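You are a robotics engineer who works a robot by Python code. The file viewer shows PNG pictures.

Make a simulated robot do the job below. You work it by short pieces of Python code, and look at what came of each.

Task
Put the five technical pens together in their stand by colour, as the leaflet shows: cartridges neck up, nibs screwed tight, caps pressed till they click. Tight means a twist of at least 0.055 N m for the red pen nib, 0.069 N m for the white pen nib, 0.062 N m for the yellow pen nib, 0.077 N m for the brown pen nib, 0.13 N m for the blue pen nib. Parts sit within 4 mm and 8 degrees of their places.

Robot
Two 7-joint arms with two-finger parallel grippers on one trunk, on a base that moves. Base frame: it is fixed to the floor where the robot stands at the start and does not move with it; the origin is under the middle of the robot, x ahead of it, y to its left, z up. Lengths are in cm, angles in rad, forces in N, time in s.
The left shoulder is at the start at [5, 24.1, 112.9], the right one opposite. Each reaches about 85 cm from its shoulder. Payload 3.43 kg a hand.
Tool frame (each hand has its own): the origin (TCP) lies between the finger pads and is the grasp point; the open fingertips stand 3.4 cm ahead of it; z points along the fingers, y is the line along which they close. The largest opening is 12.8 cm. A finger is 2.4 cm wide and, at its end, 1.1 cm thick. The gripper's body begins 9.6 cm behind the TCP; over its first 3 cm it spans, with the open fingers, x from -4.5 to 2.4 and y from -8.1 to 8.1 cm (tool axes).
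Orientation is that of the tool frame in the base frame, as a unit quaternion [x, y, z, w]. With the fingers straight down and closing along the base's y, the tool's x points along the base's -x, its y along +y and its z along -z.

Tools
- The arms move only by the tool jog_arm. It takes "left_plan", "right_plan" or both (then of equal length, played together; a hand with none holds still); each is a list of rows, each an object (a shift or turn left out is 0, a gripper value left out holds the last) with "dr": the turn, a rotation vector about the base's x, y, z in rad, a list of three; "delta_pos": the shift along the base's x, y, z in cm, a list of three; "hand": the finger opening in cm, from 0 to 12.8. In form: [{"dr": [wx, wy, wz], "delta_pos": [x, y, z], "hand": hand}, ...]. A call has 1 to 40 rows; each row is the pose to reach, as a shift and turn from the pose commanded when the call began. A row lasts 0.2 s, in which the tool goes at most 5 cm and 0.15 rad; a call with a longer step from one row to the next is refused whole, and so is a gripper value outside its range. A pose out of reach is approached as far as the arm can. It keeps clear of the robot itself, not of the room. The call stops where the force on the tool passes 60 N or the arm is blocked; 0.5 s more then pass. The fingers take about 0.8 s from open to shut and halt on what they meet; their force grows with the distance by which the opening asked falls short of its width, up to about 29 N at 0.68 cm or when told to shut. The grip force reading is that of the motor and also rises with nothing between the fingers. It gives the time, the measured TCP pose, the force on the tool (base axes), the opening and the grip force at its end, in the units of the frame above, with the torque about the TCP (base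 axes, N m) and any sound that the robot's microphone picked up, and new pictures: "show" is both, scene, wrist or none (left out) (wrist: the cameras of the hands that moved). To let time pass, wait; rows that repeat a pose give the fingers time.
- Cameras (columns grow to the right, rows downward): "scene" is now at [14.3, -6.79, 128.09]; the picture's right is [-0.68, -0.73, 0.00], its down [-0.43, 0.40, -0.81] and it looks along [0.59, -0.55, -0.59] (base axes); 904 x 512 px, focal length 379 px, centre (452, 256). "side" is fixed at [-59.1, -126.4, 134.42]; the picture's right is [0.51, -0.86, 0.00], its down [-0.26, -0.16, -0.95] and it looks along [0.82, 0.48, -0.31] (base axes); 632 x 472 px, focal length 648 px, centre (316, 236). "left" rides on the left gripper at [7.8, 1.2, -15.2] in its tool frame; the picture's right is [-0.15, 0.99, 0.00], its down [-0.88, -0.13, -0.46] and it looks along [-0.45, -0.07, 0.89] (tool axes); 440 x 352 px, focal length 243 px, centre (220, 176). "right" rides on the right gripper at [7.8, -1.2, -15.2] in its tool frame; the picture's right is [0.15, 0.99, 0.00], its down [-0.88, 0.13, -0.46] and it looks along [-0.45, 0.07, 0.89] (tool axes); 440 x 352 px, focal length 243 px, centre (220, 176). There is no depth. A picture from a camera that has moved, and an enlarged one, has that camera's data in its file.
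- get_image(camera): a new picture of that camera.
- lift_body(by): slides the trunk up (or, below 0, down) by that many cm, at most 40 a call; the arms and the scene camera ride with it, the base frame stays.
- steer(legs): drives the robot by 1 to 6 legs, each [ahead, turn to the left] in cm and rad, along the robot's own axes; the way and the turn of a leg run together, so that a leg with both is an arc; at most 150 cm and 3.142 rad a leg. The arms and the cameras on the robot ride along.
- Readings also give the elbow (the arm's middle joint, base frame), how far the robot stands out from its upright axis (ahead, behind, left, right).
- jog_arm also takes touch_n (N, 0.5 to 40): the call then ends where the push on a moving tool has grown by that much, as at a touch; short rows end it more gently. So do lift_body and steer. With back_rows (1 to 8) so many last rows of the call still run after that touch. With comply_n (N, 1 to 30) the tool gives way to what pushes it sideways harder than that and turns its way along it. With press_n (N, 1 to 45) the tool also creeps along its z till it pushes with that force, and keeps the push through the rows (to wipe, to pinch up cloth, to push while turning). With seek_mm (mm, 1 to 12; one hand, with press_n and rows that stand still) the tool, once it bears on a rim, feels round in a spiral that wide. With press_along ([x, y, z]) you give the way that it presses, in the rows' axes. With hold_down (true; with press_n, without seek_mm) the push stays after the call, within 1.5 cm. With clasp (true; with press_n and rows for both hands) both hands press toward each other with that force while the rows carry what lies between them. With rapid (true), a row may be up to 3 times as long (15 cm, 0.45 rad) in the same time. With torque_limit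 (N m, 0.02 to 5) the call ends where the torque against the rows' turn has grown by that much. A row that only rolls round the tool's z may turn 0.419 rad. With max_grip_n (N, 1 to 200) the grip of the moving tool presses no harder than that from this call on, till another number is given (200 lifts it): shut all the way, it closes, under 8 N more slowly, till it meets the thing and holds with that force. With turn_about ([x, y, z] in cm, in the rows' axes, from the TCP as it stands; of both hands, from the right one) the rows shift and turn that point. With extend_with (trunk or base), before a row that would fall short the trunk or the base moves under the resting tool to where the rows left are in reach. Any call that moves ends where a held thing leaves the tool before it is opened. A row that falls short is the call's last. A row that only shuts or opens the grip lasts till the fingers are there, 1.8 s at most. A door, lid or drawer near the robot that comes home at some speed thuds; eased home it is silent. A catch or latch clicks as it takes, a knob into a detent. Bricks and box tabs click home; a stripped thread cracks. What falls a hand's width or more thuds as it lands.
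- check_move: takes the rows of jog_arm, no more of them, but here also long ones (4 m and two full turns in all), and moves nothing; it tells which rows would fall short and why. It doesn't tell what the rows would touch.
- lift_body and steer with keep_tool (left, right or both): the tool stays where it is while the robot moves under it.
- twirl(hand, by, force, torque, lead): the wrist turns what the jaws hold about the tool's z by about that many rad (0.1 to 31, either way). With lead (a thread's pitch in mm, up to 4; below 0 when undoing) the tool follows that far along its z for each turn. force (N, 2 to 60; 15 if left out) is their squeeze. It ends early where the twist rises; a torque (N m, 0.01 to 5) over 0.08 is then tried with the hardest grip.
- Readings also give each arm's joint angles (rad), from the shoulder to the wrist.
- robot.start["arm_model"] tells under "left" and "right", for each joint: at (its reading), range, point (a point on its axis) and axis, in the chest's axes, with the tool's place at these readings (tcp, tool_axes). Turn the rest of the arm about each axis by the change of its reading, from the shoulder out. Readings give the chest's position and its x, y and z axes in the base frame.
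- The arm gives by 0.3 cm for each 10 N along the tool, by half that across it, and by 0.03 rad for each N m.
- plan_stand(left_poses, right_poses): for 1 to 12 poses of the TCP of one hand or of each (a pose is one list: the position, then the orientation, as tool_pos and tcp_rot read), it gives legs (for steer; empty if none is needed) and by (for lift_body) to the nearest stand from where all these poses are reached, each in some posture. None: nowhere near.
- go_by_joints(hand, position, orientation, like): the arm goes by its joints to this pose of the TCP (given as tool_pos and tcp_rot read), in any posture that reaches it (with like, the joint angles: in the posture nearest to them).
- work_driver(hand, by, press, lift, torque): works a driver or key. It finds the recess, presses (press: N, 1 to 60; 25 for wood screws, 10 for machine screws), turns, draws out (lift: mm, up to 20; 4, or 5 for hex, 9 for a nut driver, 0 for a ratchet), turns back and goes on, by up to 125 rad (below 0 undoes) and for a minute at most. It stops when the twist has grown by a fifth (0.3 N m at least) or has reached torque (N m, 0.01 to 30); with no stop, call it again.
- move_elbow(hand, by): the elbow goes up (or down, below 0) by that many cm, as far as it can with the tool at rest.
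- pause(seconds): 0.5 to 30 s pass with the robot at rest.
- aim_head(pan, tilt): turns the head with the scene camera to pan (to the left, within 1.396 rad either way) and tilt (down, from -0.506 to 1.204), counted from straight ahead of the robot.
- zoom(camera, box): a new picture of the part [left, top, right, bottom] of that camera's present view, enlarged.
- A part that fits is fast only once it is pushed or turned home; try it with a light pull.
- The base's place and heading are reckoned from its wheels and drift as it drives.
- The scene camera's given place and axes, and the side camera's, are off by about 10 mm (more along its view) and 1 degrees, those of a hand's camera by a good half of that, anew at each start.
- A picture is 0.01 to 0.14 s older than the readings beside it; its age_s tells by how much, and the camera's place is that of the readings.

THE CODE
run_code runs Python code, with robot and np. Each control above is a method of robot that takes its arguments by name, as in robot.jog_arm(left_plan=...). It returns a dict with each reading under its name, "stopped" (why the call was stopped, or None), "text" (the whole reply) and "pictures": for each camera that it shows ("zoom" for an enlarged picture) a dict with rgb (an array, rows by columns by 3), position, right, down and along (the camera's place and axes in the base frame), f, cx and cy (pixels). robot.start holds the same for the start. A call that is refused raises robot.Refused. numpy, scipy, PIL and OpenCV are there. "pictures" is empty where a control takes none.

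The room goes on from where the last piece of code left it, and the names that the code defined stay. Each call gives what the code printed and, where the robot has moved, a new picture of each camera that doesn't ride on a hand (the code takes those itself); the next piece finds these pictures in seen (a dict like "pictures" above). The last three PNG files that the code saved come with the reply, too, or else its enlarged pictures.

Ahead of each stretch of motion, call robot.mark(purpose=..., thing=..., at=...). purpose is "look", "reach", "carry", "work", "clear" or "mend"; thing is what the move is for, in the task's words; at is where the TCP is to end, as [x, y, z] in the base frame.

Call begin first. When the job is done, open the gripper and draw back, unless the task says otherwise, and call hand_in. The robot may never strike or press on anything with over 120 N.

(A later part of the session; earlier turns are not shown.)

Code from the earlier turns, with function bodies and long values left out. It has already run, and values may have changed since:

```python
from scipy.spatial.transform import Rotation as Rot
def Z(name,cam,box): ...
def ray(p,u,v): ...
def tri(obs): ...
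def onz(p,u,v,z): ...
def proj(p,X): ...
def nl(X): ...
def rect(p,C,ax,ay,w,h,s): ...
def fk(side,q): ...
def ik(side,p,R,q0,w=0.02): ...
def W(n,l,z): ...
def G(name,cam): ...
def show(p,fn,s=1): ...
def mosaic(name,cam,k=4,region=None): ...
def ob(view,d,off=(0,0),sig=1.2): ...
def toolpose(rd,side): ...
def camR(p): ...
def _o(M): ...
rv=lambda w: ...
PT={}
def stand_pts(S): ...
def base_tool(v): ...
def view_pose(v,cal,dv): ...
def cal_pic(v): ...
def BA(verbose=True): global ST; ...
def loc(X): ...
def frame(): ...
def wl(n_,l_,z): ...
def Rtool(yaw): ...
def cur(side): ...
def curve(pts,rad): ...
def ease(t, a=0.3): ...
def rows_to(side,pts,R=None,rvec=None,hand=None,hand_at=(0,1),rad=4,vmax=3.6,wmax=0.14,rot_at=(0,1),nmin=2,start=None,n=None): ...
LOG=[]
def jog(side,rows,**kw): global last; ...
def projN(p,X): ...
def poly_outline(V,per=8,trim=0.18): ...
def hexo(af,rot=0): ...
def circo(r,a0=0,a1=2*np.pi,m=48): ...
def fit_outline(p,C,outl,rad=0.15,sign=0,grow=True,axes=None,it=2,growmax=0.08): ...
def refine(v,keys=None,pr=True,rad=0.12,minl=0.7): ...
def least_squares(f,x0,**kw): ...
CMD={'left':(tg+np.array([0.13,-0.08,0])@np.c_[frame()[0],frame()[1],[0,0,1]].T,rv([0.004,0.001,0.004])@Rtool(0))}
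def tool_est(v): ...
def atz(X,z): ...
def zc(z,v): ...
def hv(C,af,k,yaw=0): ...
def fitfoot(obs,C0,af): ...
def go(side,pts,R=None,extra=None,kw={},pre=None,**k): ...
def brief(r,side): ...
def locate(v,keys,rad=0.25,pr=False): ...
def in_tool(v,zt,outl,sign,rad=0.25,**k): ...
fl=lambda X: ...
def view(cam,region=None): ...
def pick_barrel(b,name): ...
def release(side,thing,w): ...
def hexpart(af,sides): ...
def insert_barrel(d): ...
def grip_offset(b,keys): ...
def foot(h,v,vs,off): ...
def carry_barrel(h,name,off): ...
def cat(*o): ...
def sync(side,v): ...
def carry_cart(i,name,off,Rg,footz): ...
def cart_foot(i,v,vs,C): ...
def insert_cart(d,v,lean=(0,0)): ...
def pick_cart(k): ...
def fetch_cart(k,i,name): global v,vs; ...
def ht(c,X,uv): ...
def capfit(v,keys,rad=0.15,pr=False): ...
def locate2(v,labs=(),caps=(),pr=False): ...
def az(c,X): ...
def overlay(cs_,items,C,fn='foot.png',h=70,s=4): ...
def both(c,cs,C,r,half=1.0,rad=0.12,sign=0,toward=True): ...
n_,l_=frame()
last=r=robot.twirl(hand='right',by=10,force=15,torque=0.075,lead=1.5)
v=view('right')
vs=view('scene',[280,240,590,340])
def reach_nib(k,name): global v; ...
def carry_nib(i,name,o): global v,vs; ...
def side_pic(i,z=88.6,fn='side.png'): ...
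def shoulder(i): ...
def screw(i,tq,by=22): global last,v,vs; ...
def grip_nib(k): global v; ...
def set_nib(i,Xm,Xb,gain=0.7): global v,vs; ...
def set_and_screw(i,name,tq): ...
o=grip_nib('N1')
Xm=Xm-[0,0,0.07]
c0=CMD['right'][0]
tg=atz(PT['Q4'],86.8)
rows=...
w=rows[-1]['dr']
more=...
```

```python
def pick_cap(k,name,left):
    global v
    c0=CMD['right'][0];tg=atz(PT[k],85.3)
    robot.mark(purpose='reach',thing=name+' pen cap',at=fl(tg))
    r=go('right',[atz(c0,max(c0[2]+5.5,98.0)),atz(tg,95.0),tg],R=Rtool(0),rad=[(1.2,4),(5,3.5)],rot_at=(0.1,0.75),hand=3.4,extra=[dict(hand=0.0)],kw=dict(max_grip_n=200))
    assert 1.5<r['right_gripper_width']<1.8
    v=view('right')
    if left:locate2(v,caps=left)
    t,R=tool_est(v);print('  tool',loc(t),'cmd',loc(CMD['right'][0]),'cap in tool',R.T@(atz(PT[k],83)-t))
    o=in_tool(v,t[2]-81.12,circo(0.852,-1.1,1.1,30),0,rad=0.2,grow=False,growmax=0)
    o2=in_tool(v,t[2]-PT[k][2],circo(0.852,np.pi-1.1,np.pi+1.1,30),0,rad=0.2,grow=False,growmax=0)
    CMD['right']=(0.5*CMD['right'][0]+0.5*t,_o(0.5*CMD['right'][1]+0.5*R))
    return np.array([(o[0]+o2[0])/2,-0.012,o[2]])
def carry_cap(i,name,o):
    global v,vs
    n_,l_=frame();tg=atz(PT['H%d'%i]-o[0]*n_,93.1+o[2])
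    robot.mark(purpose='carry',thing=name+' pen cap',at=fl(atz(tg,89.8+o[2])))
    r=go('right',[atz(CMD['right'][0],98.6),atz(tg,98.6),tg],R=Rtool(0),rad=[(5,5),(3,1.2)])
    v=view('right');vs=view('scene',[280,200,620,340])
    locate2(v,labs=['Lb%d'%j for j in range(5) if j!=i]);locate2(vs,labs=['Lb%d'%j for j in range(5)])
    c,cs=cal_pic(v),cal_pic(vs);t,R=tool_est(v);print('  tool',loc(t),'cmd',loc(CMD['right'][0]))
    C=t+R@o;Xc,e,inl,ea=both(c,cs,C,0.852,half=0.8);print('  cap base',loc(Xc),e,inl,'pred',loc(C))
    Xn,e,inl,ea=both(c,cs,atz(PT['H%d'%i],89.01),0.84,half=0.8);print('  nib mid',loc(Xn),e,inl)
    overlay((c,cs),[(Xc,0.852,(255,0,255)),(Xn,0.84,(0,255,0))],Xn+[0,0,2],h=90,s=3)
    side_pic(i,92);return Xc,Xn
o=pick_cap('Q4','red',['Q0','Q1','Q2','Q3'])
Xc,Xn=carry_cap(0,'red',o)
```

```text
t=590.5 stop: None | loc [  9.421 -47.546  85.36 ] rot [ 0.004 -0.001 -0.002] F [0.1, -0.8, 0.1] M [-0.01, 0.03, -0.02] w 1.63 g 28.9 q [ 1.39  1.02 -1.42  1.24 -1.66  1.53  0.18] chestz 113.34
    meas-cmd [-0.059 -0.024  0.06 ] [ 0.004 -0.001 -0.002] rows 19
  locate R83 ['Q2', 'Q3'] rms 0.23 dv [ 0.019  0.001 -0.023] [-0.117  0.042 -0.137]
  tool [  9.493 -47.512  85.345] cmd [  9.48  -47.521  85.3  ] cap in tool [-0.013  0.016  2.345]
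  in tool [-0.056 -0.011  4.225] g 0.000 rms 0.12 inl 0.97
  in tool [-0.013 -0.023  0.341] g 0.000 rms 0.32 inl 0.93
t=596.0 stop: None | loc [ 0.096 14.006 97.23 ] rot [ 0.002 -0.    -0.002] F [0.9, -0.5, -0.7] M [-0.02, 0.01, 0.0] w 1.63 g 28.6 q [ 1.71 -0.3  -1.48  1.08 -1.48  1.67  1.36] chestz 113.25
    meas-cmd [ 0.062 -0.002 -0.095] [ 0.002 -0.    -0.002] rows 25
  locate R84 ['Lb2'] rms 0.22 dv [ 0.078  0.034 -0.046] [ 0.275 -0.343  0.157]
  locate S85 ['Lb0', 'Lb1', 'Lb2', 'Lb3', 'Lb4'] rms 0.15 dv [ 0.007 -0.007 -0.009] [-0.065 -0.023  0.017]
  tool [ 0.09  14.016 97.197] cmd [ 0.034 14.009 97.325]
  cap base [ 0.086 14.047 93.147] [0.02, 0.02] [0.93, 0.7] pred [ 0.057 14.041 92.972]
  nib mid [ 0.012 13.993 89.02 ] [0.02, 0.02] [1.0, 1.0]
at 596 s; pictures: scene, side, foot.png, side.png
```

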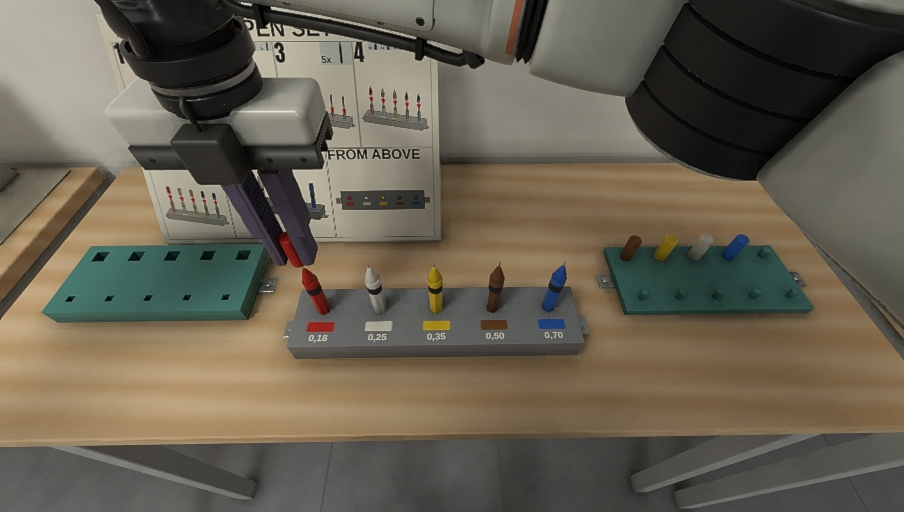

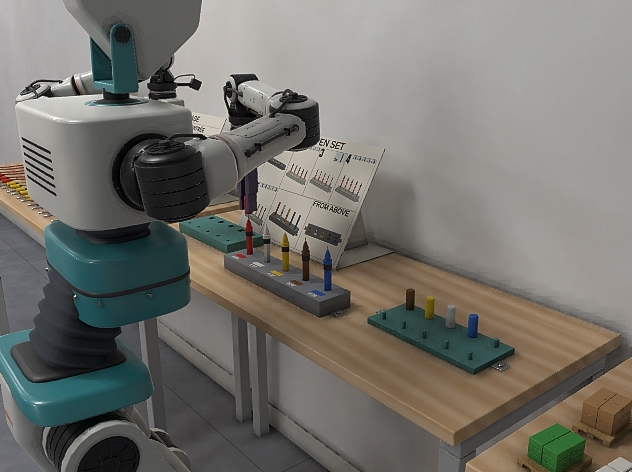

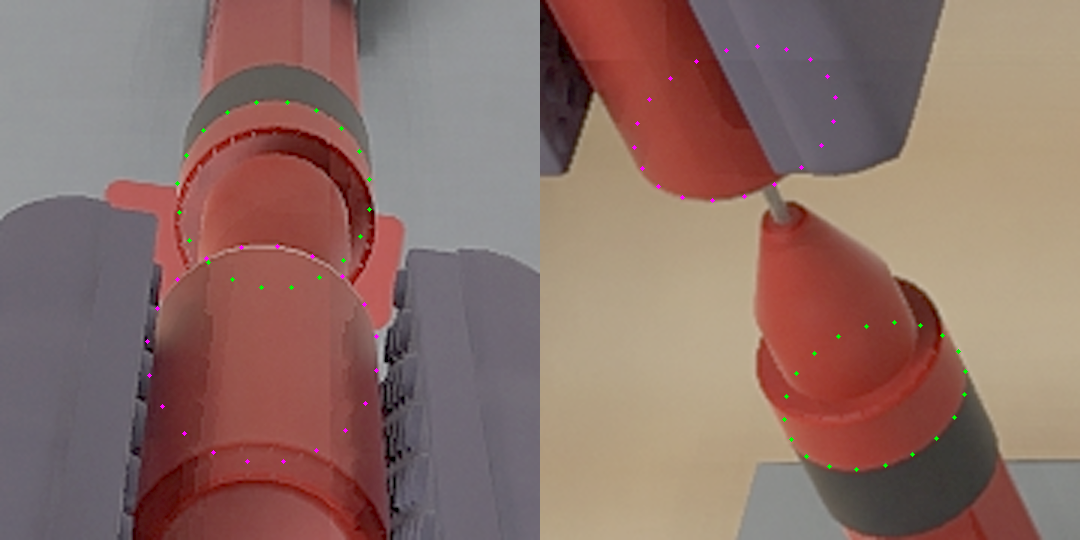

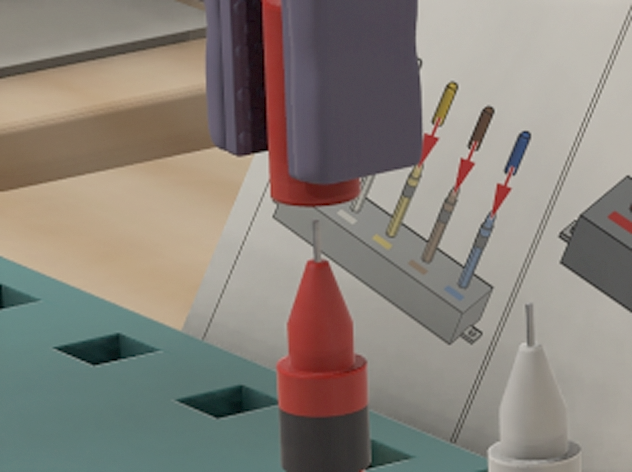

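```python
def press_cap(i,name,Xc,Xn,force=22,over=1.0):
    global last
    t,R=tool_est(v);c0=t;Rc=_o(0.5*CMD['right'][1]+0.5*R);w=Rot.from_matrix(Rtool(0)@Rc.T).as_rotvec()
    d=0.7*atz((Xn+PT['H%d'%i])/2-Xc,0);seat=Xc[2]-89.8
    zs=[0.15,0.45]+list(np.arange(0.9,seat-0.6,0.45));zs+=list(np.arange(zs[-1]+0.3,seat+over,0.16))
    rows=[dict(delta_pos=fl(d*min(1,z/0.9)-[0,0,z]),dr=fl(w*min(1,z/0.9))) for z in zs]
    robot.mark(purpose='work',thing=name+' pen cap',at=fl(c0+d-[0,0,seat]))
    r=jog('right',rows,touch_n=force);print('  seat at row',np.searchsorted(zs,seat)+1,'of',len(zs),'TCP z at seat %.2f'%(c0[2]-seat))
    CMD['right']=(atz(c0+d,cur('right')[0][2]),Rtool(0));return r
def look_cap(i):
    global v,vs
    v=view('right');vs=view('scene',[280,200,620,340])
    locate2(v,labs=['Lb%d'%j for j in range(5) if j!=i]);locate2(vs,labs=['Lb%d'%j for j in range(5)])
    c,cs=cal_pic(v),cal_pic(vs);t,R=tool_est(v);print('  tool',loc(t),'cmd',loc(CMD['right'][0]))
    Xn,e,inl,ea=both(c,cs,atz(PT['H%d'%i],89.1),0.84,half=0.8,rad=0.15);print('  nib mid',loc(Xn),e,inl)
    side_pic(i,90.5);p=Z('z1','right',[190,120,245,175]);show(p,'hand.png')
    u=proj(cs,atz(PT['H%d'%i],90))/4;p=Z('z2','scene',[u[0]-35,u[1]-20,u[0]+35,u[1]+20]);show(p,'head.png')
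    return Xn,t
r=press_cap(0,'red',np.array([*(Xc[:2]-0.01),93.1]),Xn)
print(r['text'])
Xn2,t=look_cap(0)
```

```text
t=599.6 stop: None | loc [ 0.028 13.96  93.95 ] rot [-0.005 -0.005 -0.   ] F [-1.4, -0.2, 16.9] M [-0.03, 0.1, 0.0] w 1.63 g 29.2 q [ 1.66 -0.3  -1.53  1.11 -1.51  1.62  1.38] chestz 113.2
    ['heard: snap']
  seat at row 12 of 17 TCP z at seat 93.90
time: 599.6
left_tool_pos: [58.05, -14.08, 103.08]
left_tcp_rot: [0.984, -0.178, -0.001, 0.0]
left_wrist_force: [0.2, 0.3, 0.3]
left_moment: [-0.04, 0.0, 0.0]
left_gripper_width: 6.0
left_gripper_force: 0.1
left_joint angles: [2.419, 1.48, -2.007, 2.002, -1.325, 1.915, 0.583]
left_elbow: [40.23, 7.62, 116.01]
right_tool_pos: [54.89, -40.59, 93.95]
right_tcp_rot: [0.984, -0.178, 0.003, 0.002]
right_wrist_force: [-1.4, -0.2, 16.9]
right_moment: [-0.03, 0.1, 0.0]
right_gripper_width: 1.63
right_gripper_force: 29.2
right_joint angles: [1.658, -0.3, -1.529, 1.107, -1.508, 1.623, 1.375]
right_elbow: [37.43, -64.69, 115.67]
right joints allow a turn about the tool's z of: [1.571, -4.363]
trunk travel left (down, up): [-30.4, 9.7]
robot x, y, heading: [10.77, -40.13, -0.388]
stands out: [50.6, 28.0, 61.0, 30.5]
chest position: [10.87, -39.87, 113.2]
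chest axes: [[0.9237, -0.383, 0.001], [0.383, 0.9237, 0.0004], [-0.0011, 0.0001, 1.0]]
head pan, tilt: [0.002, 0.899]
heard: snap
  locate R86 ['Lb2'] rms 0.21 dv [ 0.062  0.06  -0.057] [ 0.337 -0.265  0.081]
  locate S87 ['Lb0', 'Lb1', 'Lb2', 'Lb3', 'Lb4'] rms 0.14 dv [ 0.011  0.    -0.012] [-0.015 -0.048  0.128]
  tool [-0.011 14.033 93.897] cmd [ 0.039 13.993 93.95 ]
  nib mid [ 0.002 14.04  88.98 ] [0.0, 0.0] [1.0, 1.0]
at 600 s; pictures: scene, side, side.png, hand.png, head.png
```

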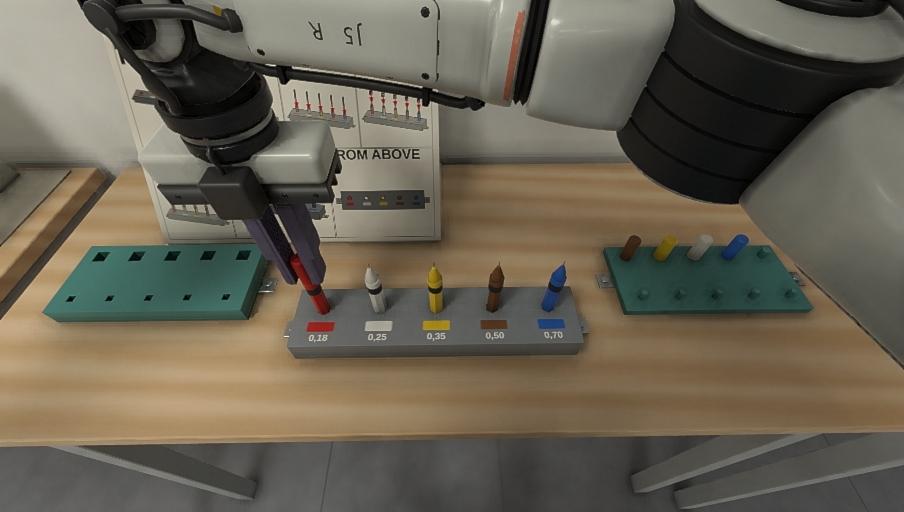

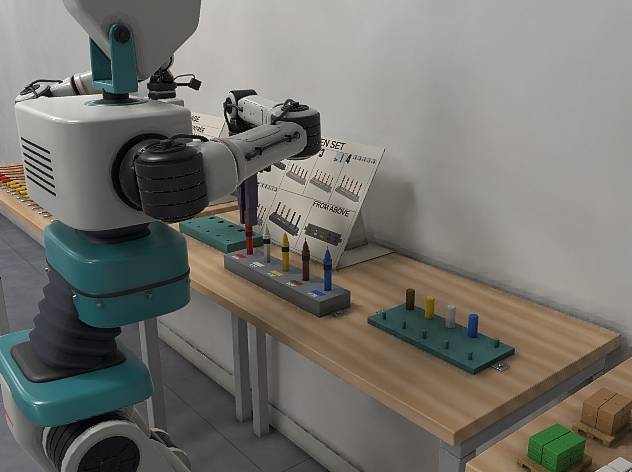

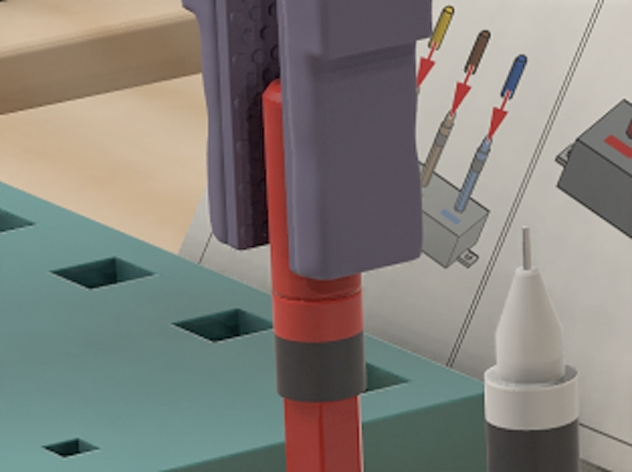

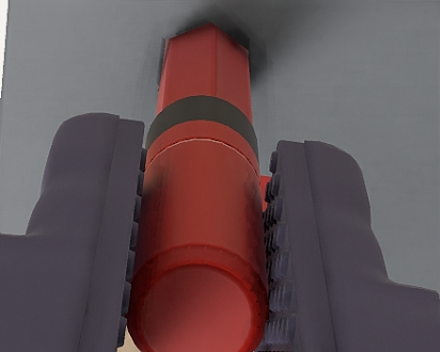

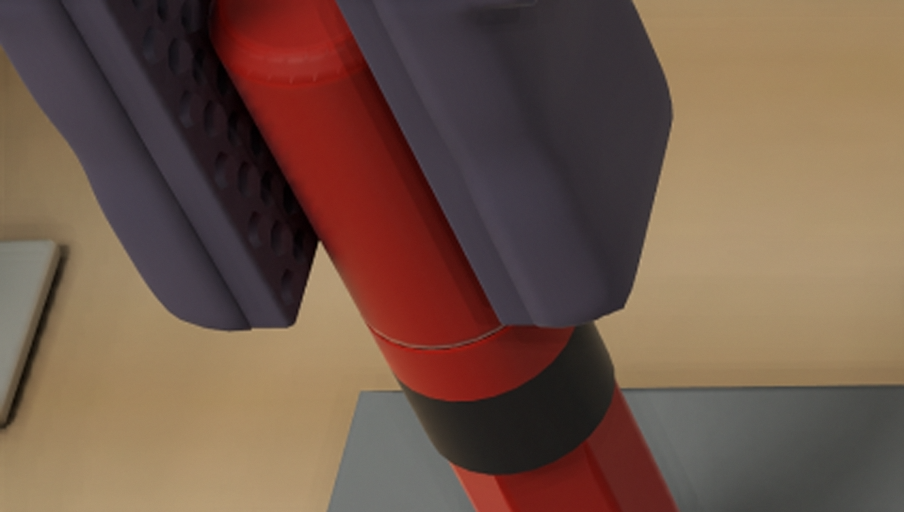

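```python
def pull_check(i,name,cmd_z,t):
    global v,vs
    CMD['right']=(atz(CMD['right'][0],cmd_z),Rtool(0))
    robot.mark(purpose='work',thing=name+' pen cap (light pull)',at=fl(atz(t,t[2]+0.45)))
    r=go('right',[atz(CMD['right'][0],t[2]+0.45)],vmax=0.5)
    v=view('right');vs=view('scene',[280,200,620,340])
    locate2(v,labs=['Lb%d'%j for j in range(5) if j!=i]);locate2(vs,labs=['Lb%d'%j for j in range(5)])
    c,cs=cal_pic(v),cal_pic(vs);t2,R=tool_est(v)
    Xn,e,inl,ea=both(c,cs,atz(PT['H%d'%i],89.0+t2[2]-t[2]),0.84,half=0.8,rad=0.15);print('  tool rose %.2f, pen rose %.2f'%(t2[2]-t[2],Xn[2]-89.0),e,inl)
    side_pic(i,90.5);return Xn[2]-89.0
zs_last=-LOG[-1]['right_tool_pos'][2]*0
seat=93.1-89.8;zs=[0.15,0.45]+list(np.arange(0.9,seat-0.6,0.45));zs+=list(np.arange(zs[-1]+0.3,seat+1.0,0.16));print(zs[-1])
up=pull_check(0,'red',97.197-zs[-1],t)
```

```text
4.150000000000001
t=600.7 stop: None | loc [-0.108 13.952 94.38 ] rot [-0.007 -0.005 -0.   ] F [0.3, -0.5, -2.4] M [-0.04, -0.1, 0.02] w 1.63 g 29.4 q [ 1.67 -0.3  -1.52  1.11 -1.5   1.63  1.38] chestz 113.23
    meas-cmd [-0.146 -0.041  0.033] [-0.007 -0.005 -0.   ] rows 4
  locate R88 ['Lb2'] rms 0.16 dv [ 0.057  0.024 -0.038] [ 0.197 -0.23   0.129]
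  locate S89 ['Lb0', 'Lb1', 'Lb2', 'Lb3', 'Lb4'] rms 0.15 dv [ 0.008 -0.001 -0.013] [-0.025  0.001  0.104]
  tool rose 0.42, pen rose 0.52 [0.03, 0.03] [1.0, 1.0]
at 601 s; pictures: scene, side, side.png
```

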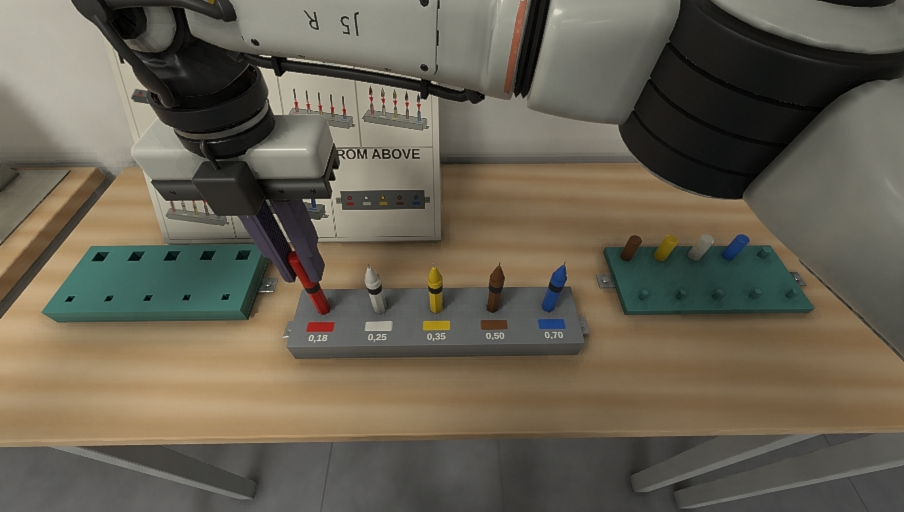

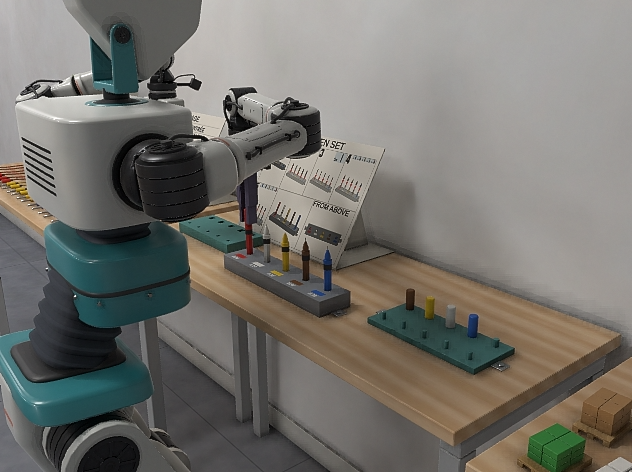

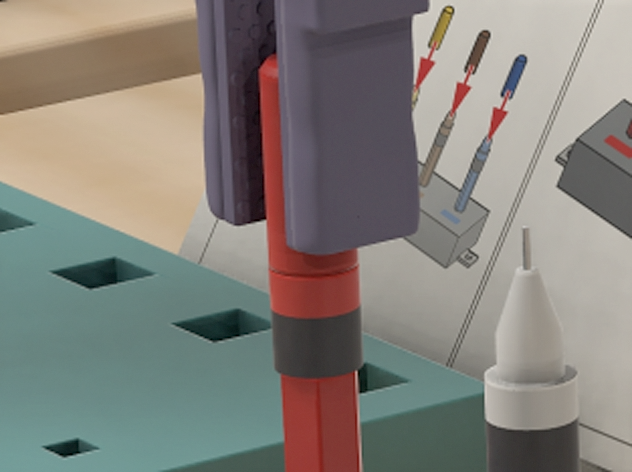

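```python
def set_down(name,up):
    tg=CMD['right'][0]-[0,0,up+0.05]
    robot.mark(purpose='carry',thing=name+' pen',at=fl(tg))
    go('right',[tg],vmax=0.3)
    release('right',name+' pen cap',3.4)
set_down('red',0.5)
o=pick_cap('Q2','white',['Q0','Q1','Q3'])
Xc,Xn=carry_cap(1,'white',o)
```

```text
t=601.5 stop: None | loc [-0.077 13.899 93.96 ] rot [-0.007 -0.003 -0.   ] F [-0.5, -0.1, 1.3] M [0.0, -0.03, 0.01] w 1.63 g 29.2 q [ 1.66 -0.3  -1.53  1.11 -1.5   1.63  1.38] chestz 113.24
    meas-cmd [-0.116 -0.094  0.163] [-0.007 -0.003 -0.   ] rows 2
t=602.0 stop: None | loc [-0.103 13.911 93.96 ] rot [-0.007 -0.003 -0.   ] F [-0.4, -1.1, -0.1] M [-0.02, 0.01, 0.01] w 3.42 g 0.1 q [ 1.66 -0.3  -1.53  1.11 -1.5   1.63  1.38] chestz 113.24
t=607.7 stop: None | loc [  9.424 -37.445  85.46 ] rot [-0.004 -0.001 -0.   ] F [0.0, 0.7, -0.7] M [-0.04, 0.01, 0.0] w 1.64 g 29.2 q [ 1.44  0.93 -1.5   1.45 -1.65  1.52  0.48] chestz 113.24
    meas-cmd [-0.068  0.096  0.16 ] [-0.004 -0.001 -0.   ] rows 24
  locate R90 ['Q0', 'Q1', 'Q3'] rms 0.50 dv [ 0.034 -0.014  0.032] [-0.305  0.108 -0.342]
  tool [  9.425 -37.544  85.434] cmd [  9.493 -37.541  85.3  ] cap in tool [ 0.064 -0.013  2.434]
  in tool [ 0.016 -0.026  4.314] g 0.000 rms 0.18 inl 1.00
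  in tool [ 0.055 -0.01   0.412] g 0.000 rms 0.18 inl 1.00
t=612.0 stop: None | loc [-0.133  7.109 97.43 ] rot [-0.002  0.    -0.   ] F [-0.2, -0.3, 0.2] M [0.0, 0.01, -0.03] w 1.64 g 29.0 q [ 1.7  -0.06 -1.47  1.39 -1.46  1.68  1.43] chestz 113.29
    meas-cmd [-0.098  0.105  0.016] [-0.002  0.    -0.   ] rows 20
  locate R91 ['Lb3'] rms 0.26 dv [ 0.063  0.088 -0.057] [ 0.465 -0.321  0.052]
  locate S92 ['Lb0', 'Lb1', 'Lb2', 'Lb3', 'Lb4'] rms 0.15 dv [ 0.007 -0.004 -0.009] [-0.05  -0.014  0.075]
  tool [-0.138  7.126 97.389] cmd [-0.035  7.004 97.414]
  cap base [-0.073  7.126 93.195] [0.02, 0.02] [0.93, 0.77] pred [-0.103  7.136 93.075]
  nib mid [ 0.01   7.012 89.014] [0.0, 0.0] [1.0, 1.0]
at 612 s; pictures: scene, side, foot.png, side.png
```

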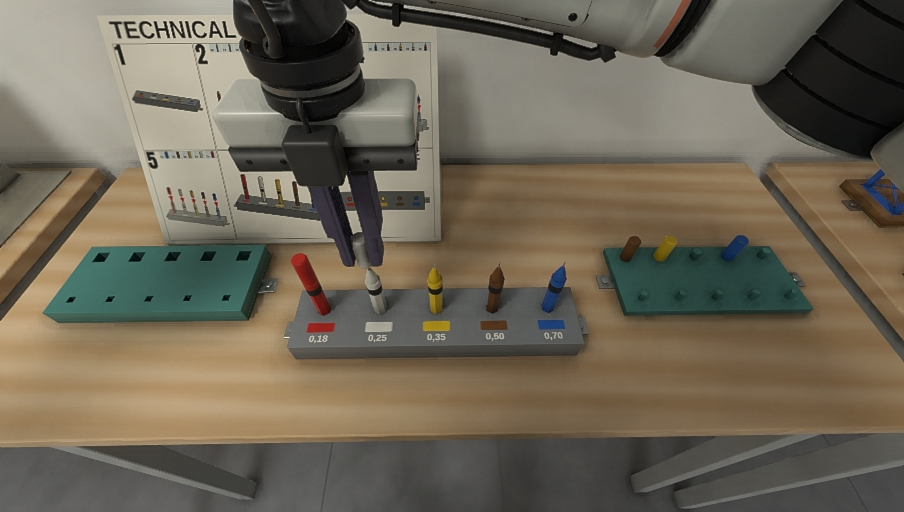

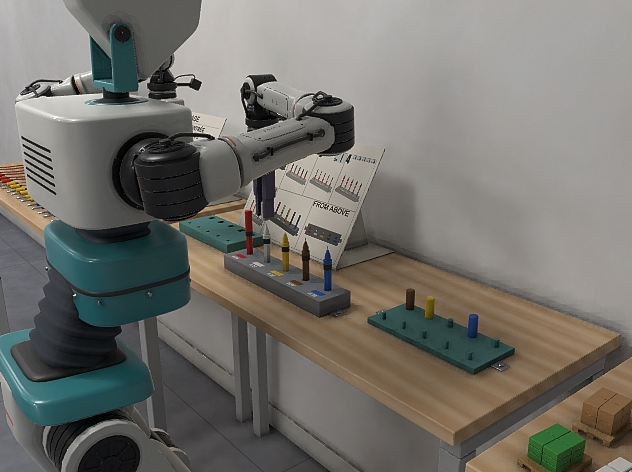

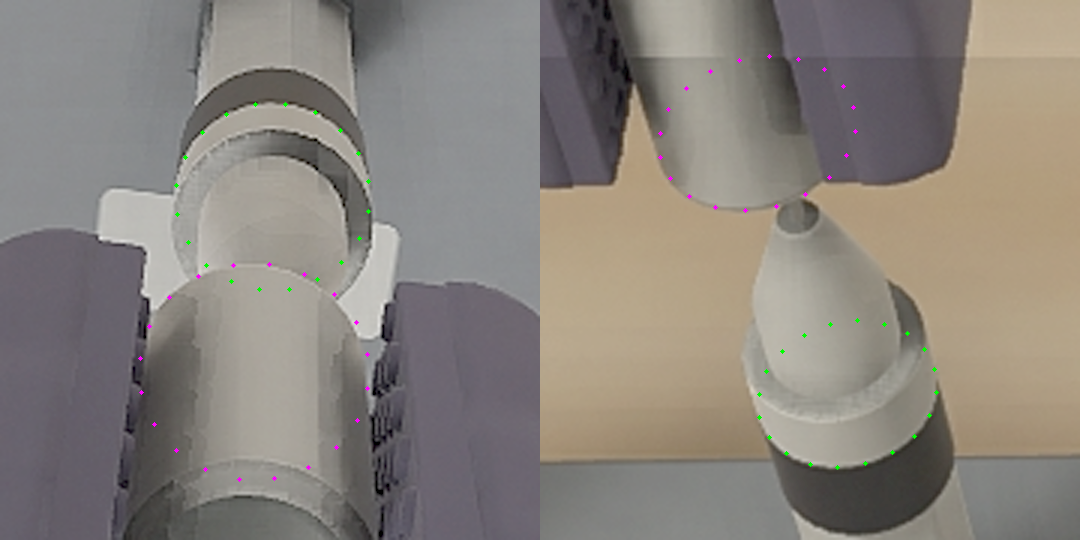

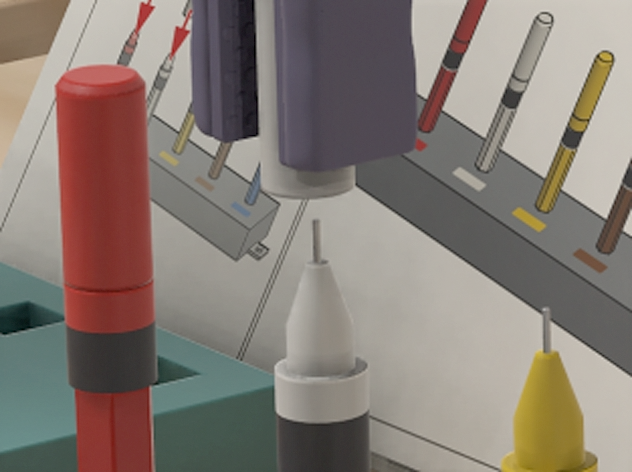

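```python
def press_cap(i,name,Xc,Xn,force=30,over=0.95):
    t,R=tool_est(v);c0=t;Rc=_o(0.5*CMD['right'][1]+0.5*R);w=Rot.from_matrix(Rtool(0)@Rc.T).as_rotvec()
    d=0.8*atz((Xn+PT['H%d'%i])/2-Xc,0);seat=Xc[2]-0.04-89.8
    zs=[0.15,0.45]+list(np.arange(0.9,seat-0.6,0.45));zs+=list(np.linspace(zs[-1]+0.3,seat+over,9))
    rows=[dict(delta_pos=fl(d*min(1,z/0.9)-[0,0,z]),dr=fl(w*min(1,z/0.9))) for z in zs]
    robot.mark(purpose='work',thing=name+' pen cap',at=fl(c0+d-[0,0,seat]))
    r=jog('right',rows,touch_n=force)
    CMD['right']=(atz(c0+d,c0[2]-zs[-1] if r['stopped'] is None else cur('right')[0][2]),Rtool(0));return r
def cap_cycle(i,name):
    r=press_cap(i,name,Xc,Xn);Xn2,t=look_cap(i)
    if 'snap' in r['text'] and r['stopped'] is None:
        up=pull_check(i,name,CMD['right'][0][2],t);return up
    return None
up=cap_cycle(1,'white')
```

```text
t=615.5 stop: None | loc [-0.006  6.997 93.93 ] rot [ 0.001 -0.004 -0.   ] F [-1.8, -0.8, 17.5] M [-0.02, 0.07, 0.04] w 1.64 g 29.1 q [ 1.64 -0.05 -1.52  1.41 -1.51  1.63  1.43] chestz 113.29
    ['heard: snap']
  locate R93 ['Lb3'] rms 0.15 dv [ 0.053  0.021 -0.036] [ 0.179 -0.213  0.125]
  locate S94 ['Lb0', 'Lb1', 'Lb2', 'Lb3', 'Lb4'] rms 0.14 dv [ 0.005 -0.004 -0.009] [-0.059 -0.003  0.09 ]
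  tool [-0.04   6.983 93.969] cmd [-0.076  7.032 93.084]
  nib mid [ 0.039  7.039 88.986] [0.02, 0.02] [1.0, 1.0]
t=616.5 stop: None | loc [-0.092  6.943 94.54 ] rot [ 0.  0. -0.] F [0.4, -0.1, 0.2] M [-0.01, -0.03, 0.0] w 1.64 g 29.0 q [ 1.65 -0.05 -1.51  1.4  -1.5   1.64  1.43] chestz 113.33
    meas-cmd [-0.016 -0.089  0.121] [ 0.  0. -0.] rows 4
  locate R95 ['Lb3'] rms 0.25 dv [ 0.122  0.021 -0.06 ] [ 0.248 -0.376  0.25 ]
  locate S96 ['Lb0', 'Lb1', 'Lb2', 'Lb3', 'Lb4'] rms 0.14 dv [ 0.002 -0.004 -0.015] [-0.032  0.069  0.047]
  tool rose 0.52, pen rose 0.49 [0.01, 0.01] [1.0, 1.0]
at 617 s; pictures: scene, side, hand.png, head.png, side.png
```

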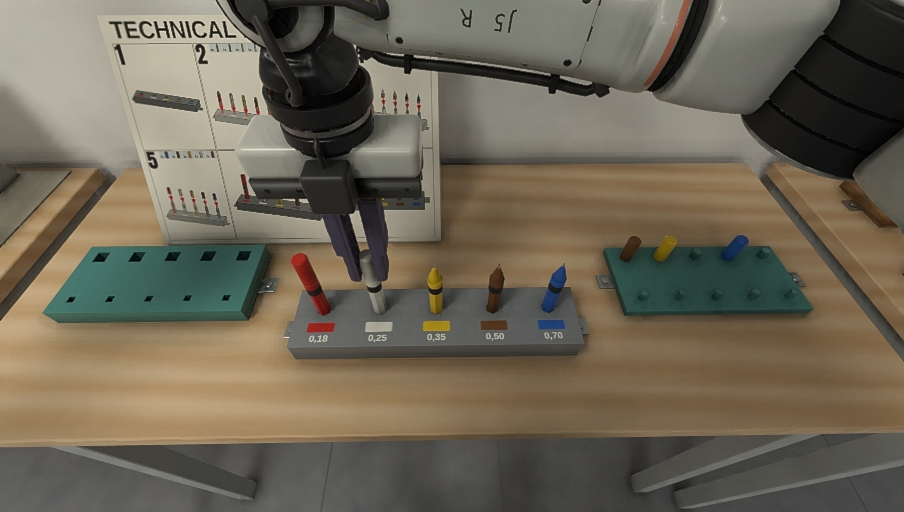

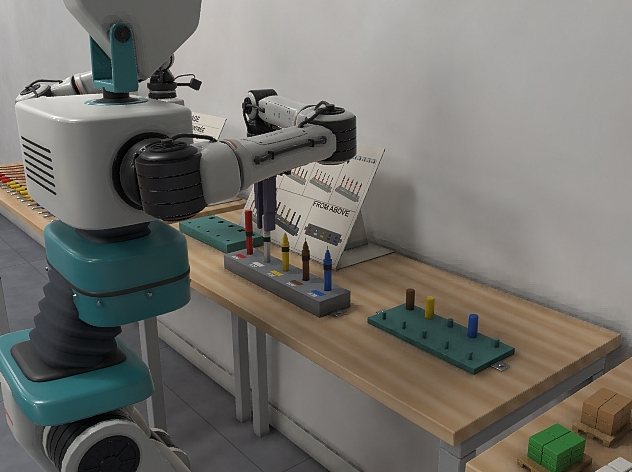

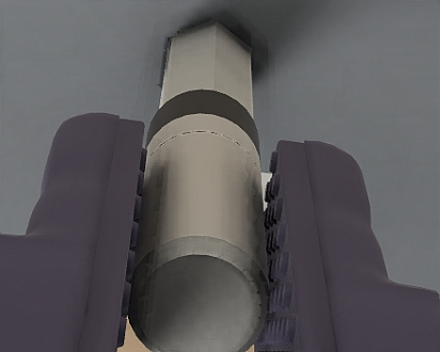

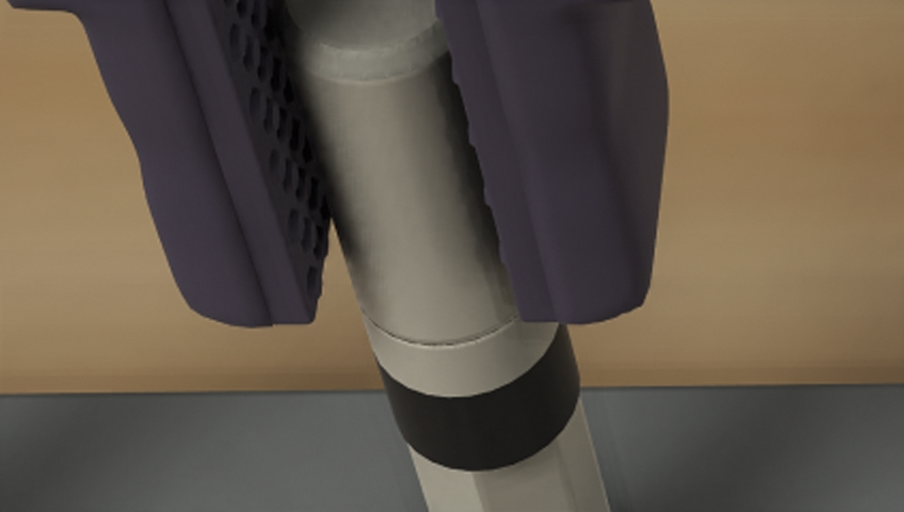

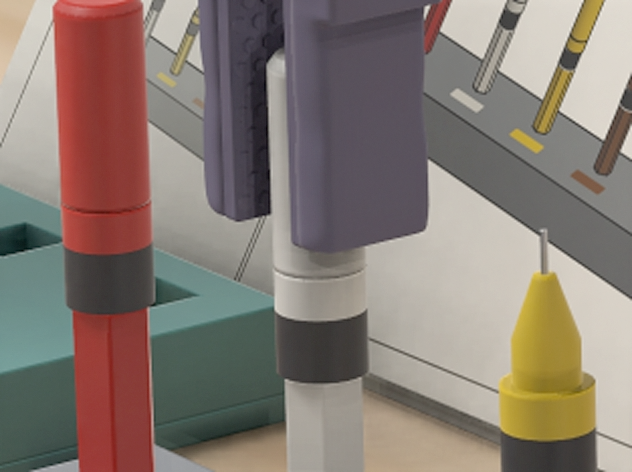

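```python
set_down('white',0.5)
o=pick_cap('Q1','yellow',['Q0','Q3'])
Xc,Xn=carry_cap(2,'yellow',o)
```

```text
t=617.2 stop: None | loc [ 0.017  6.995 94.01 ] rot [ 0.  0. -0.] F [0.2, 0.4, 1.8] M [-0.03, 0.03, -0.03] w 1.64 g 29.2 q [ 1.64 -0.05 -1.52  1.41 -1.51  1.63  1.43] chestz 113.34
    meas-cmd [ 0.093 -0.038  0.141] [ 0.  0. -0.] rows 2
t=617.9 stop: None | loc [ 0.025  6.944 93.91 ] rot [ 0.  0. -0.] F [-0.2, -0.2, 0.2] M [0.0, -0.01, -0.01] w 3.44 g 0.1 q [ 1.64 -0.05 -1.52  1.4  -1.51  1.63  1.43] chestz 113.34
t=622.7 stop: None | loc [  9.557 -32.687  85.37 ] rot [ 0.  0. -0.] F [0.5, 0.9, -0.5] M [0.05, 0.0, 0.03] w 1.59 g 29.1 q [ 1.44  0.86 -1.51  1.49 -1.65  1.52  0.59] chestz 113.34
    meas-cmd [ 0.065 -0.147  0.07 ] [ 0.  0. -0.] rows 20
  locate R97 ['Q0', 'Q3'] rms 0.33 dv [0.02  0.013 0.019] [ 0.215 -0.081  0.563]
  tool [  9.553 -32.696  85.401] cmd [  9.492 -32.541  85.3  ] cap in tool [-0.059 -0.152  2.402]
  in tool [-0.107 -0.031  4.282] g 0.000 rms 0.14 inl 1.00
  in tool [-0.08  -0.01   0.385] g 0.000 rms 0.22 inl 1.00
t=626.4 stop: None | loc [-0.001  0.017 97.39 ] rot [ 0.     0.002 -0.002] F [0.0, 0.1, 0.1] M [0.01, 0.0, -0.01] w 1.59 g 28.8 q [ 1.68  0.16 -1.46  1.59 -1.45  1.7   1.41] chestz 113.37
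    meas-cmd [-0.095  0.017  0.008] [ 0.     0.002 -0.002] rows 17
  locate R98 ['Lb0', 'Lb4'] rms 0.21 dv [ 0.059 -0.003  0.026] [ 0.152 -0.252  0.453]
  locate S99 ['Lb0', 'Lb1', 'Lb2', 'Lb3', 'Lb4'] rms 0.14 dv [ 0.006 -0.002 -0.007] [-0.026 -0.031  0.058]
  tool [ 0.08   0.044 97.382] cmd [ 0.093 -0.    97.382]
  cap base [ 0.017  0.06  93.237] [0.01, 0.01] [0.9, 0.47] pred [-0.02   0.059 93.101]
  nib mid [ 0.011 -0.003 89.01 ] [0.02, 0.02] [1.0, 1.0]
at 626 s; pictures: scene, side, foot.png, side.png
```

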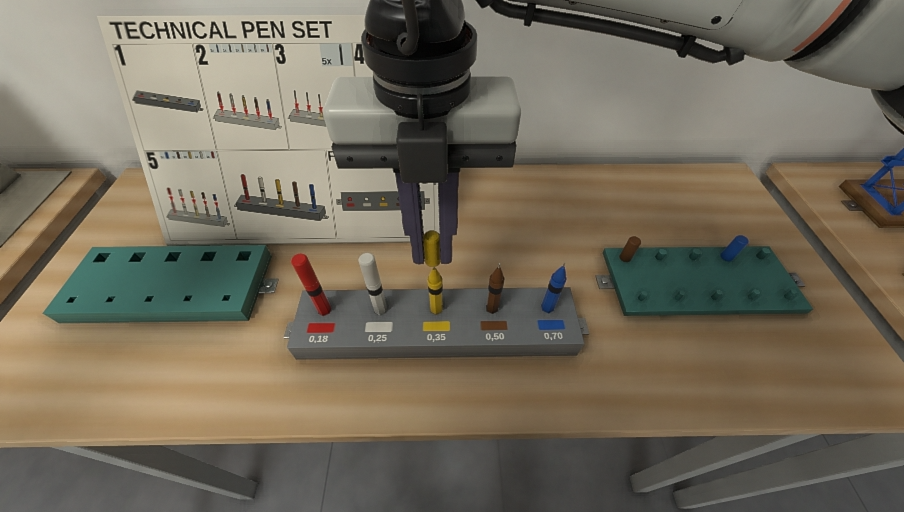

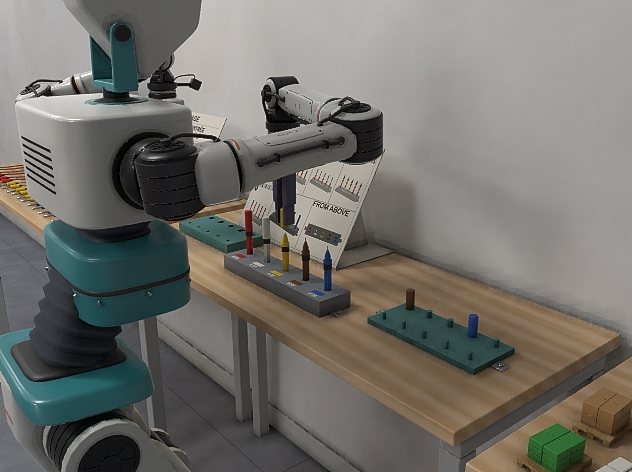

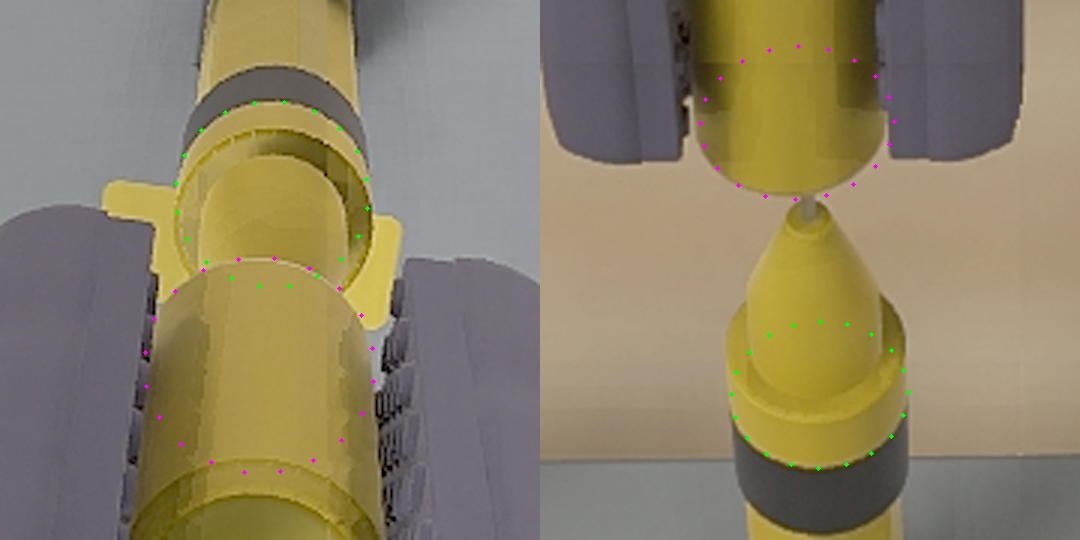

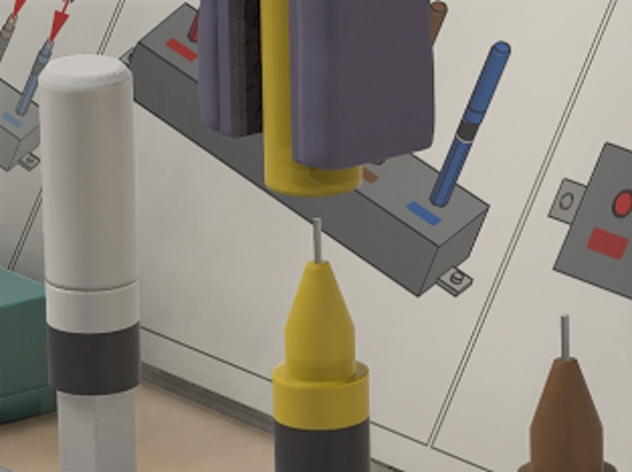

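```python
Xc=Xc+0.015*l_
up=cap_cycle(2,'yellow')
```

```text
t=629.8 stop: None | loc [ 0.144 -0.057 93.9  ] rot [ 0.004 -0.003 -0.   ] F [-0.7, -1.1, 19.4] M [0.0, 0.11, 0.05] w 1.59 g 29.3 q [ 1.63  0.17 -1.51  1.62 -1.51  1.64  1.42] chestz 113.49
    ['heard: snap']
  locate R100 ['Lb0', 'Lb4'] rms 0.13 dv [0.098 0.004 0.001] [-0.041 -0.202 -0.331]
  locate S101 ['Lb0', 'Lb1', 'Lb2', 'Lb3', 'Lb4'] rms 0.14 dv [ 0.01  -0.004 -0.013] [-0.029 -0.038  0.046]
  tool [ 0.118 -0.021 93.934] cmd [ 0.071 -0.017 93.035]
  nib mid [ 0.062  0.033 88.971] [0.02, 0.02] [1.0, 1.0]
t=630.9 stop: None | loc [ 0.082 -0.091 94.26 ] rot [ 0.003  0.006 -0.   ] F [-0.7, 0.0, -0.4] M [0.11, 0.07, -0.02] w 1.59 g 29.0 q [ 1.63  0.17 -1.5   1.61 -1.5   1.65  1.41] chestz 113.4
    meas-cmd [ 0.011 -0.075 -0.124] [ 0.003  0.006 -0.   ] rows 4
  locate R102 ['Lb0', 'Lb4'] rms 0.15 dv [ 0.066  0.008 -0.013] [ 0.207 -0.256  0.368]
  locate S103 ['Lb0', 'Lb1', 'Lb2', 'Lb3', 'Lb4'] rms 0.14 dv [ 0.002 -0.002 -0.007] [-0.029  0.017  0.054]
  tool rose 0.38, pen rose 0.34 [0.01, 0.01] [1.0, 1.0]
at 631 s; pictures: scene, side, hand.png, head.png, side.png
```

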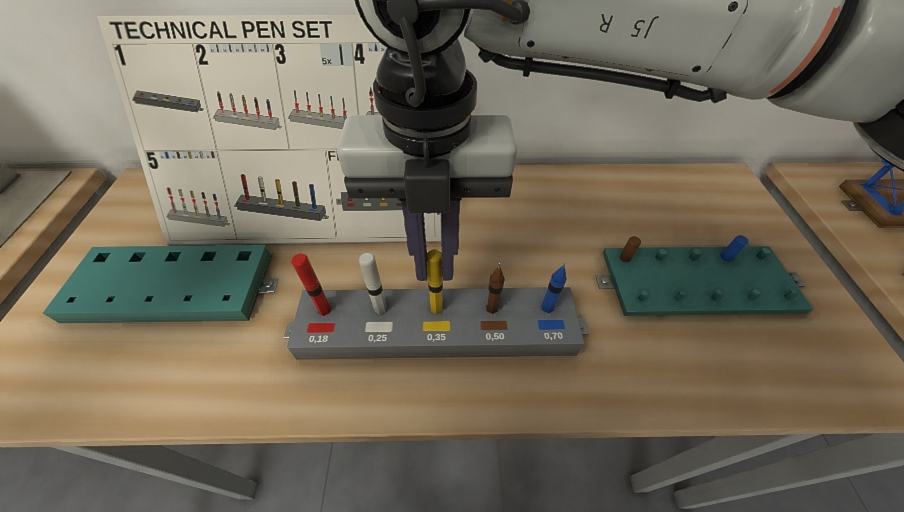

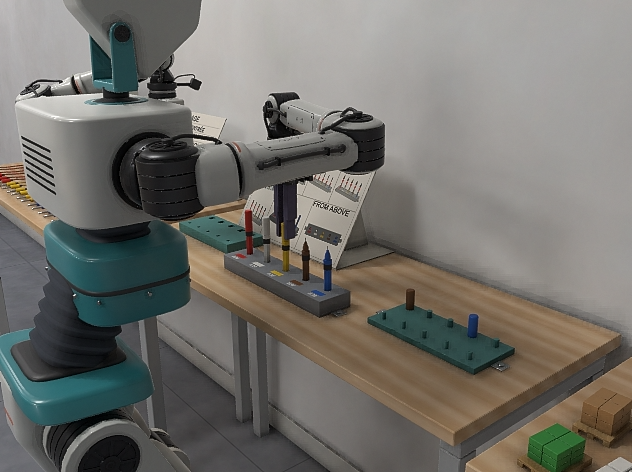

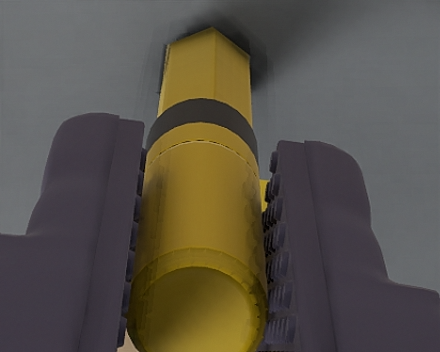

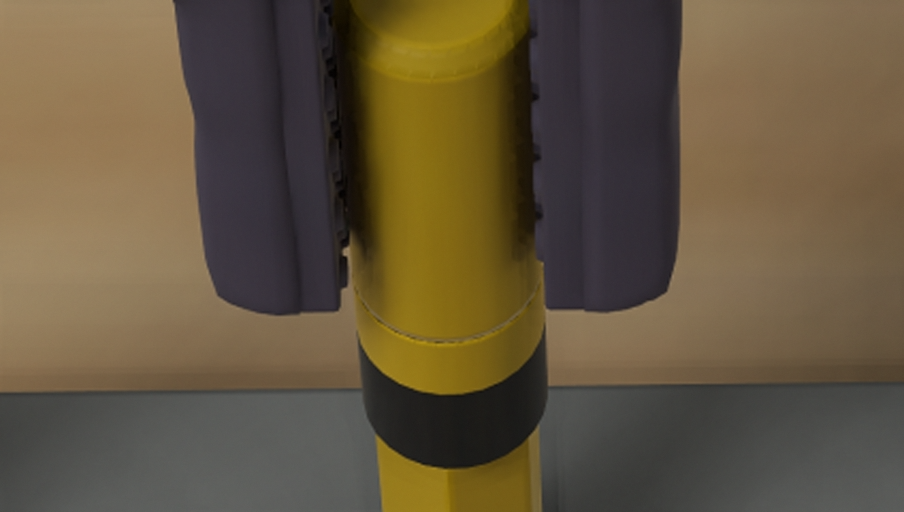

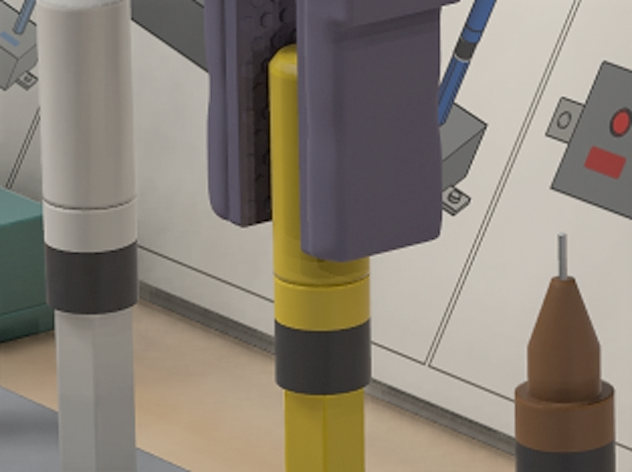

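```python
set_down('yellow',0.42)
o=pick_cap('Q0','brown',['Q3'])
Xc,Xn=carry_cap(3,'brown',o)
```

```text
t=631.6 stop: None | loc [ 0.199 -0.09  93.98 ] rot [ 0.003  0.004 -0.   ] F [-1.0, -0.6, 1.6] M [0.02, 0.03, 0.01] w 1.59 g 28.7 q [ 1.63  0.17 -1.51  1.62 -1.51  1.64  1.42] chestz 113.42
    meas-cmd [ 0.128 -0.073  0.066] [ 0.003  0.004 -0.   ] rows 2
t=632.1 stop: None | loc [ 0.266 -0.012 93.85 ] rot [ 0.003  0.004 -0.   ] F [0.4, 0.3, -0.5] M [0.01, 0.0, -0.03] w 3.39 g 0.1 q [ 1.63  0.17 -1.51  1.61 -1.51  1.64  1.41] chestz 113.41
t=636.4 stop: None | loc [  9.624 -27.612  85.34 ] rot [ 0.001  0.004 -0.   ] F [-0.3, 0.7, 0.4] M [0.0, -0.02, -0.01] w 1.62 g 28.6 q [ 1.48  0.76 -1.56  1.52 -1.63  1.51  0.72] chestz 112.91
    meas-cmd [ 0.126 -0.063  0.04 ] [ 0.001  0.004 -0.   ] rows 17
no features
  tool [  9.538 -27.662  85.33 ] cmd [  9.498 -27.549  85.3  ] cap in tool [-0.031 -0.114  2.331]
  in tool [-0.152 -0.013  4.211] g 0.000 rms 0.18 inl 1.00
  in tool [-0.099 -0.022  0.313] g 0.000 rms 0.43 inl 0.83
t=639.6 stop: None | loc [ 0.07  -7.142 97.27 ] rot [ 0.001  0.004 -0.   ] F [0.2, -0.2, 0.0] M [0.0, 0.01, -0.01] w 1.62 g 28.8 q [ 1.68  0.38 -1.46  1.75 -1.44  1.7   1.36] chestz 113.22
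    meas-cmd [-0.055 -0.137 -0.041] [ 0.001  0.004 -0.   ] rows 14
  locate R105 ['Lb1'] rms 0.25 dv [0.124 0.081 0.022] [ 0.349 -0.354 -0.292]
  locate S106 ['Lb0', 'Lb1', 'Lb2', 'Lb3', 'Lb4'] rms 0.15 dv [ 0.006 -0.003 -0.014] [-0.01   0.008  0.055]
  tool [ 0.128 -7.009 97.33 ] cmd [ 0.126 -7.004 97.311]
  cap base [-0.001 -6.972 93.219] [0.04, 0.04] [0.87, 0.9] pred [-0.01  -6.997 93.119]
  nib mid [ 0.024 -7.018 89.001] [0.03, 0.03] [1.0, 1.0]
at 640 s; pictures: scene, side, foot.png, side.png
```

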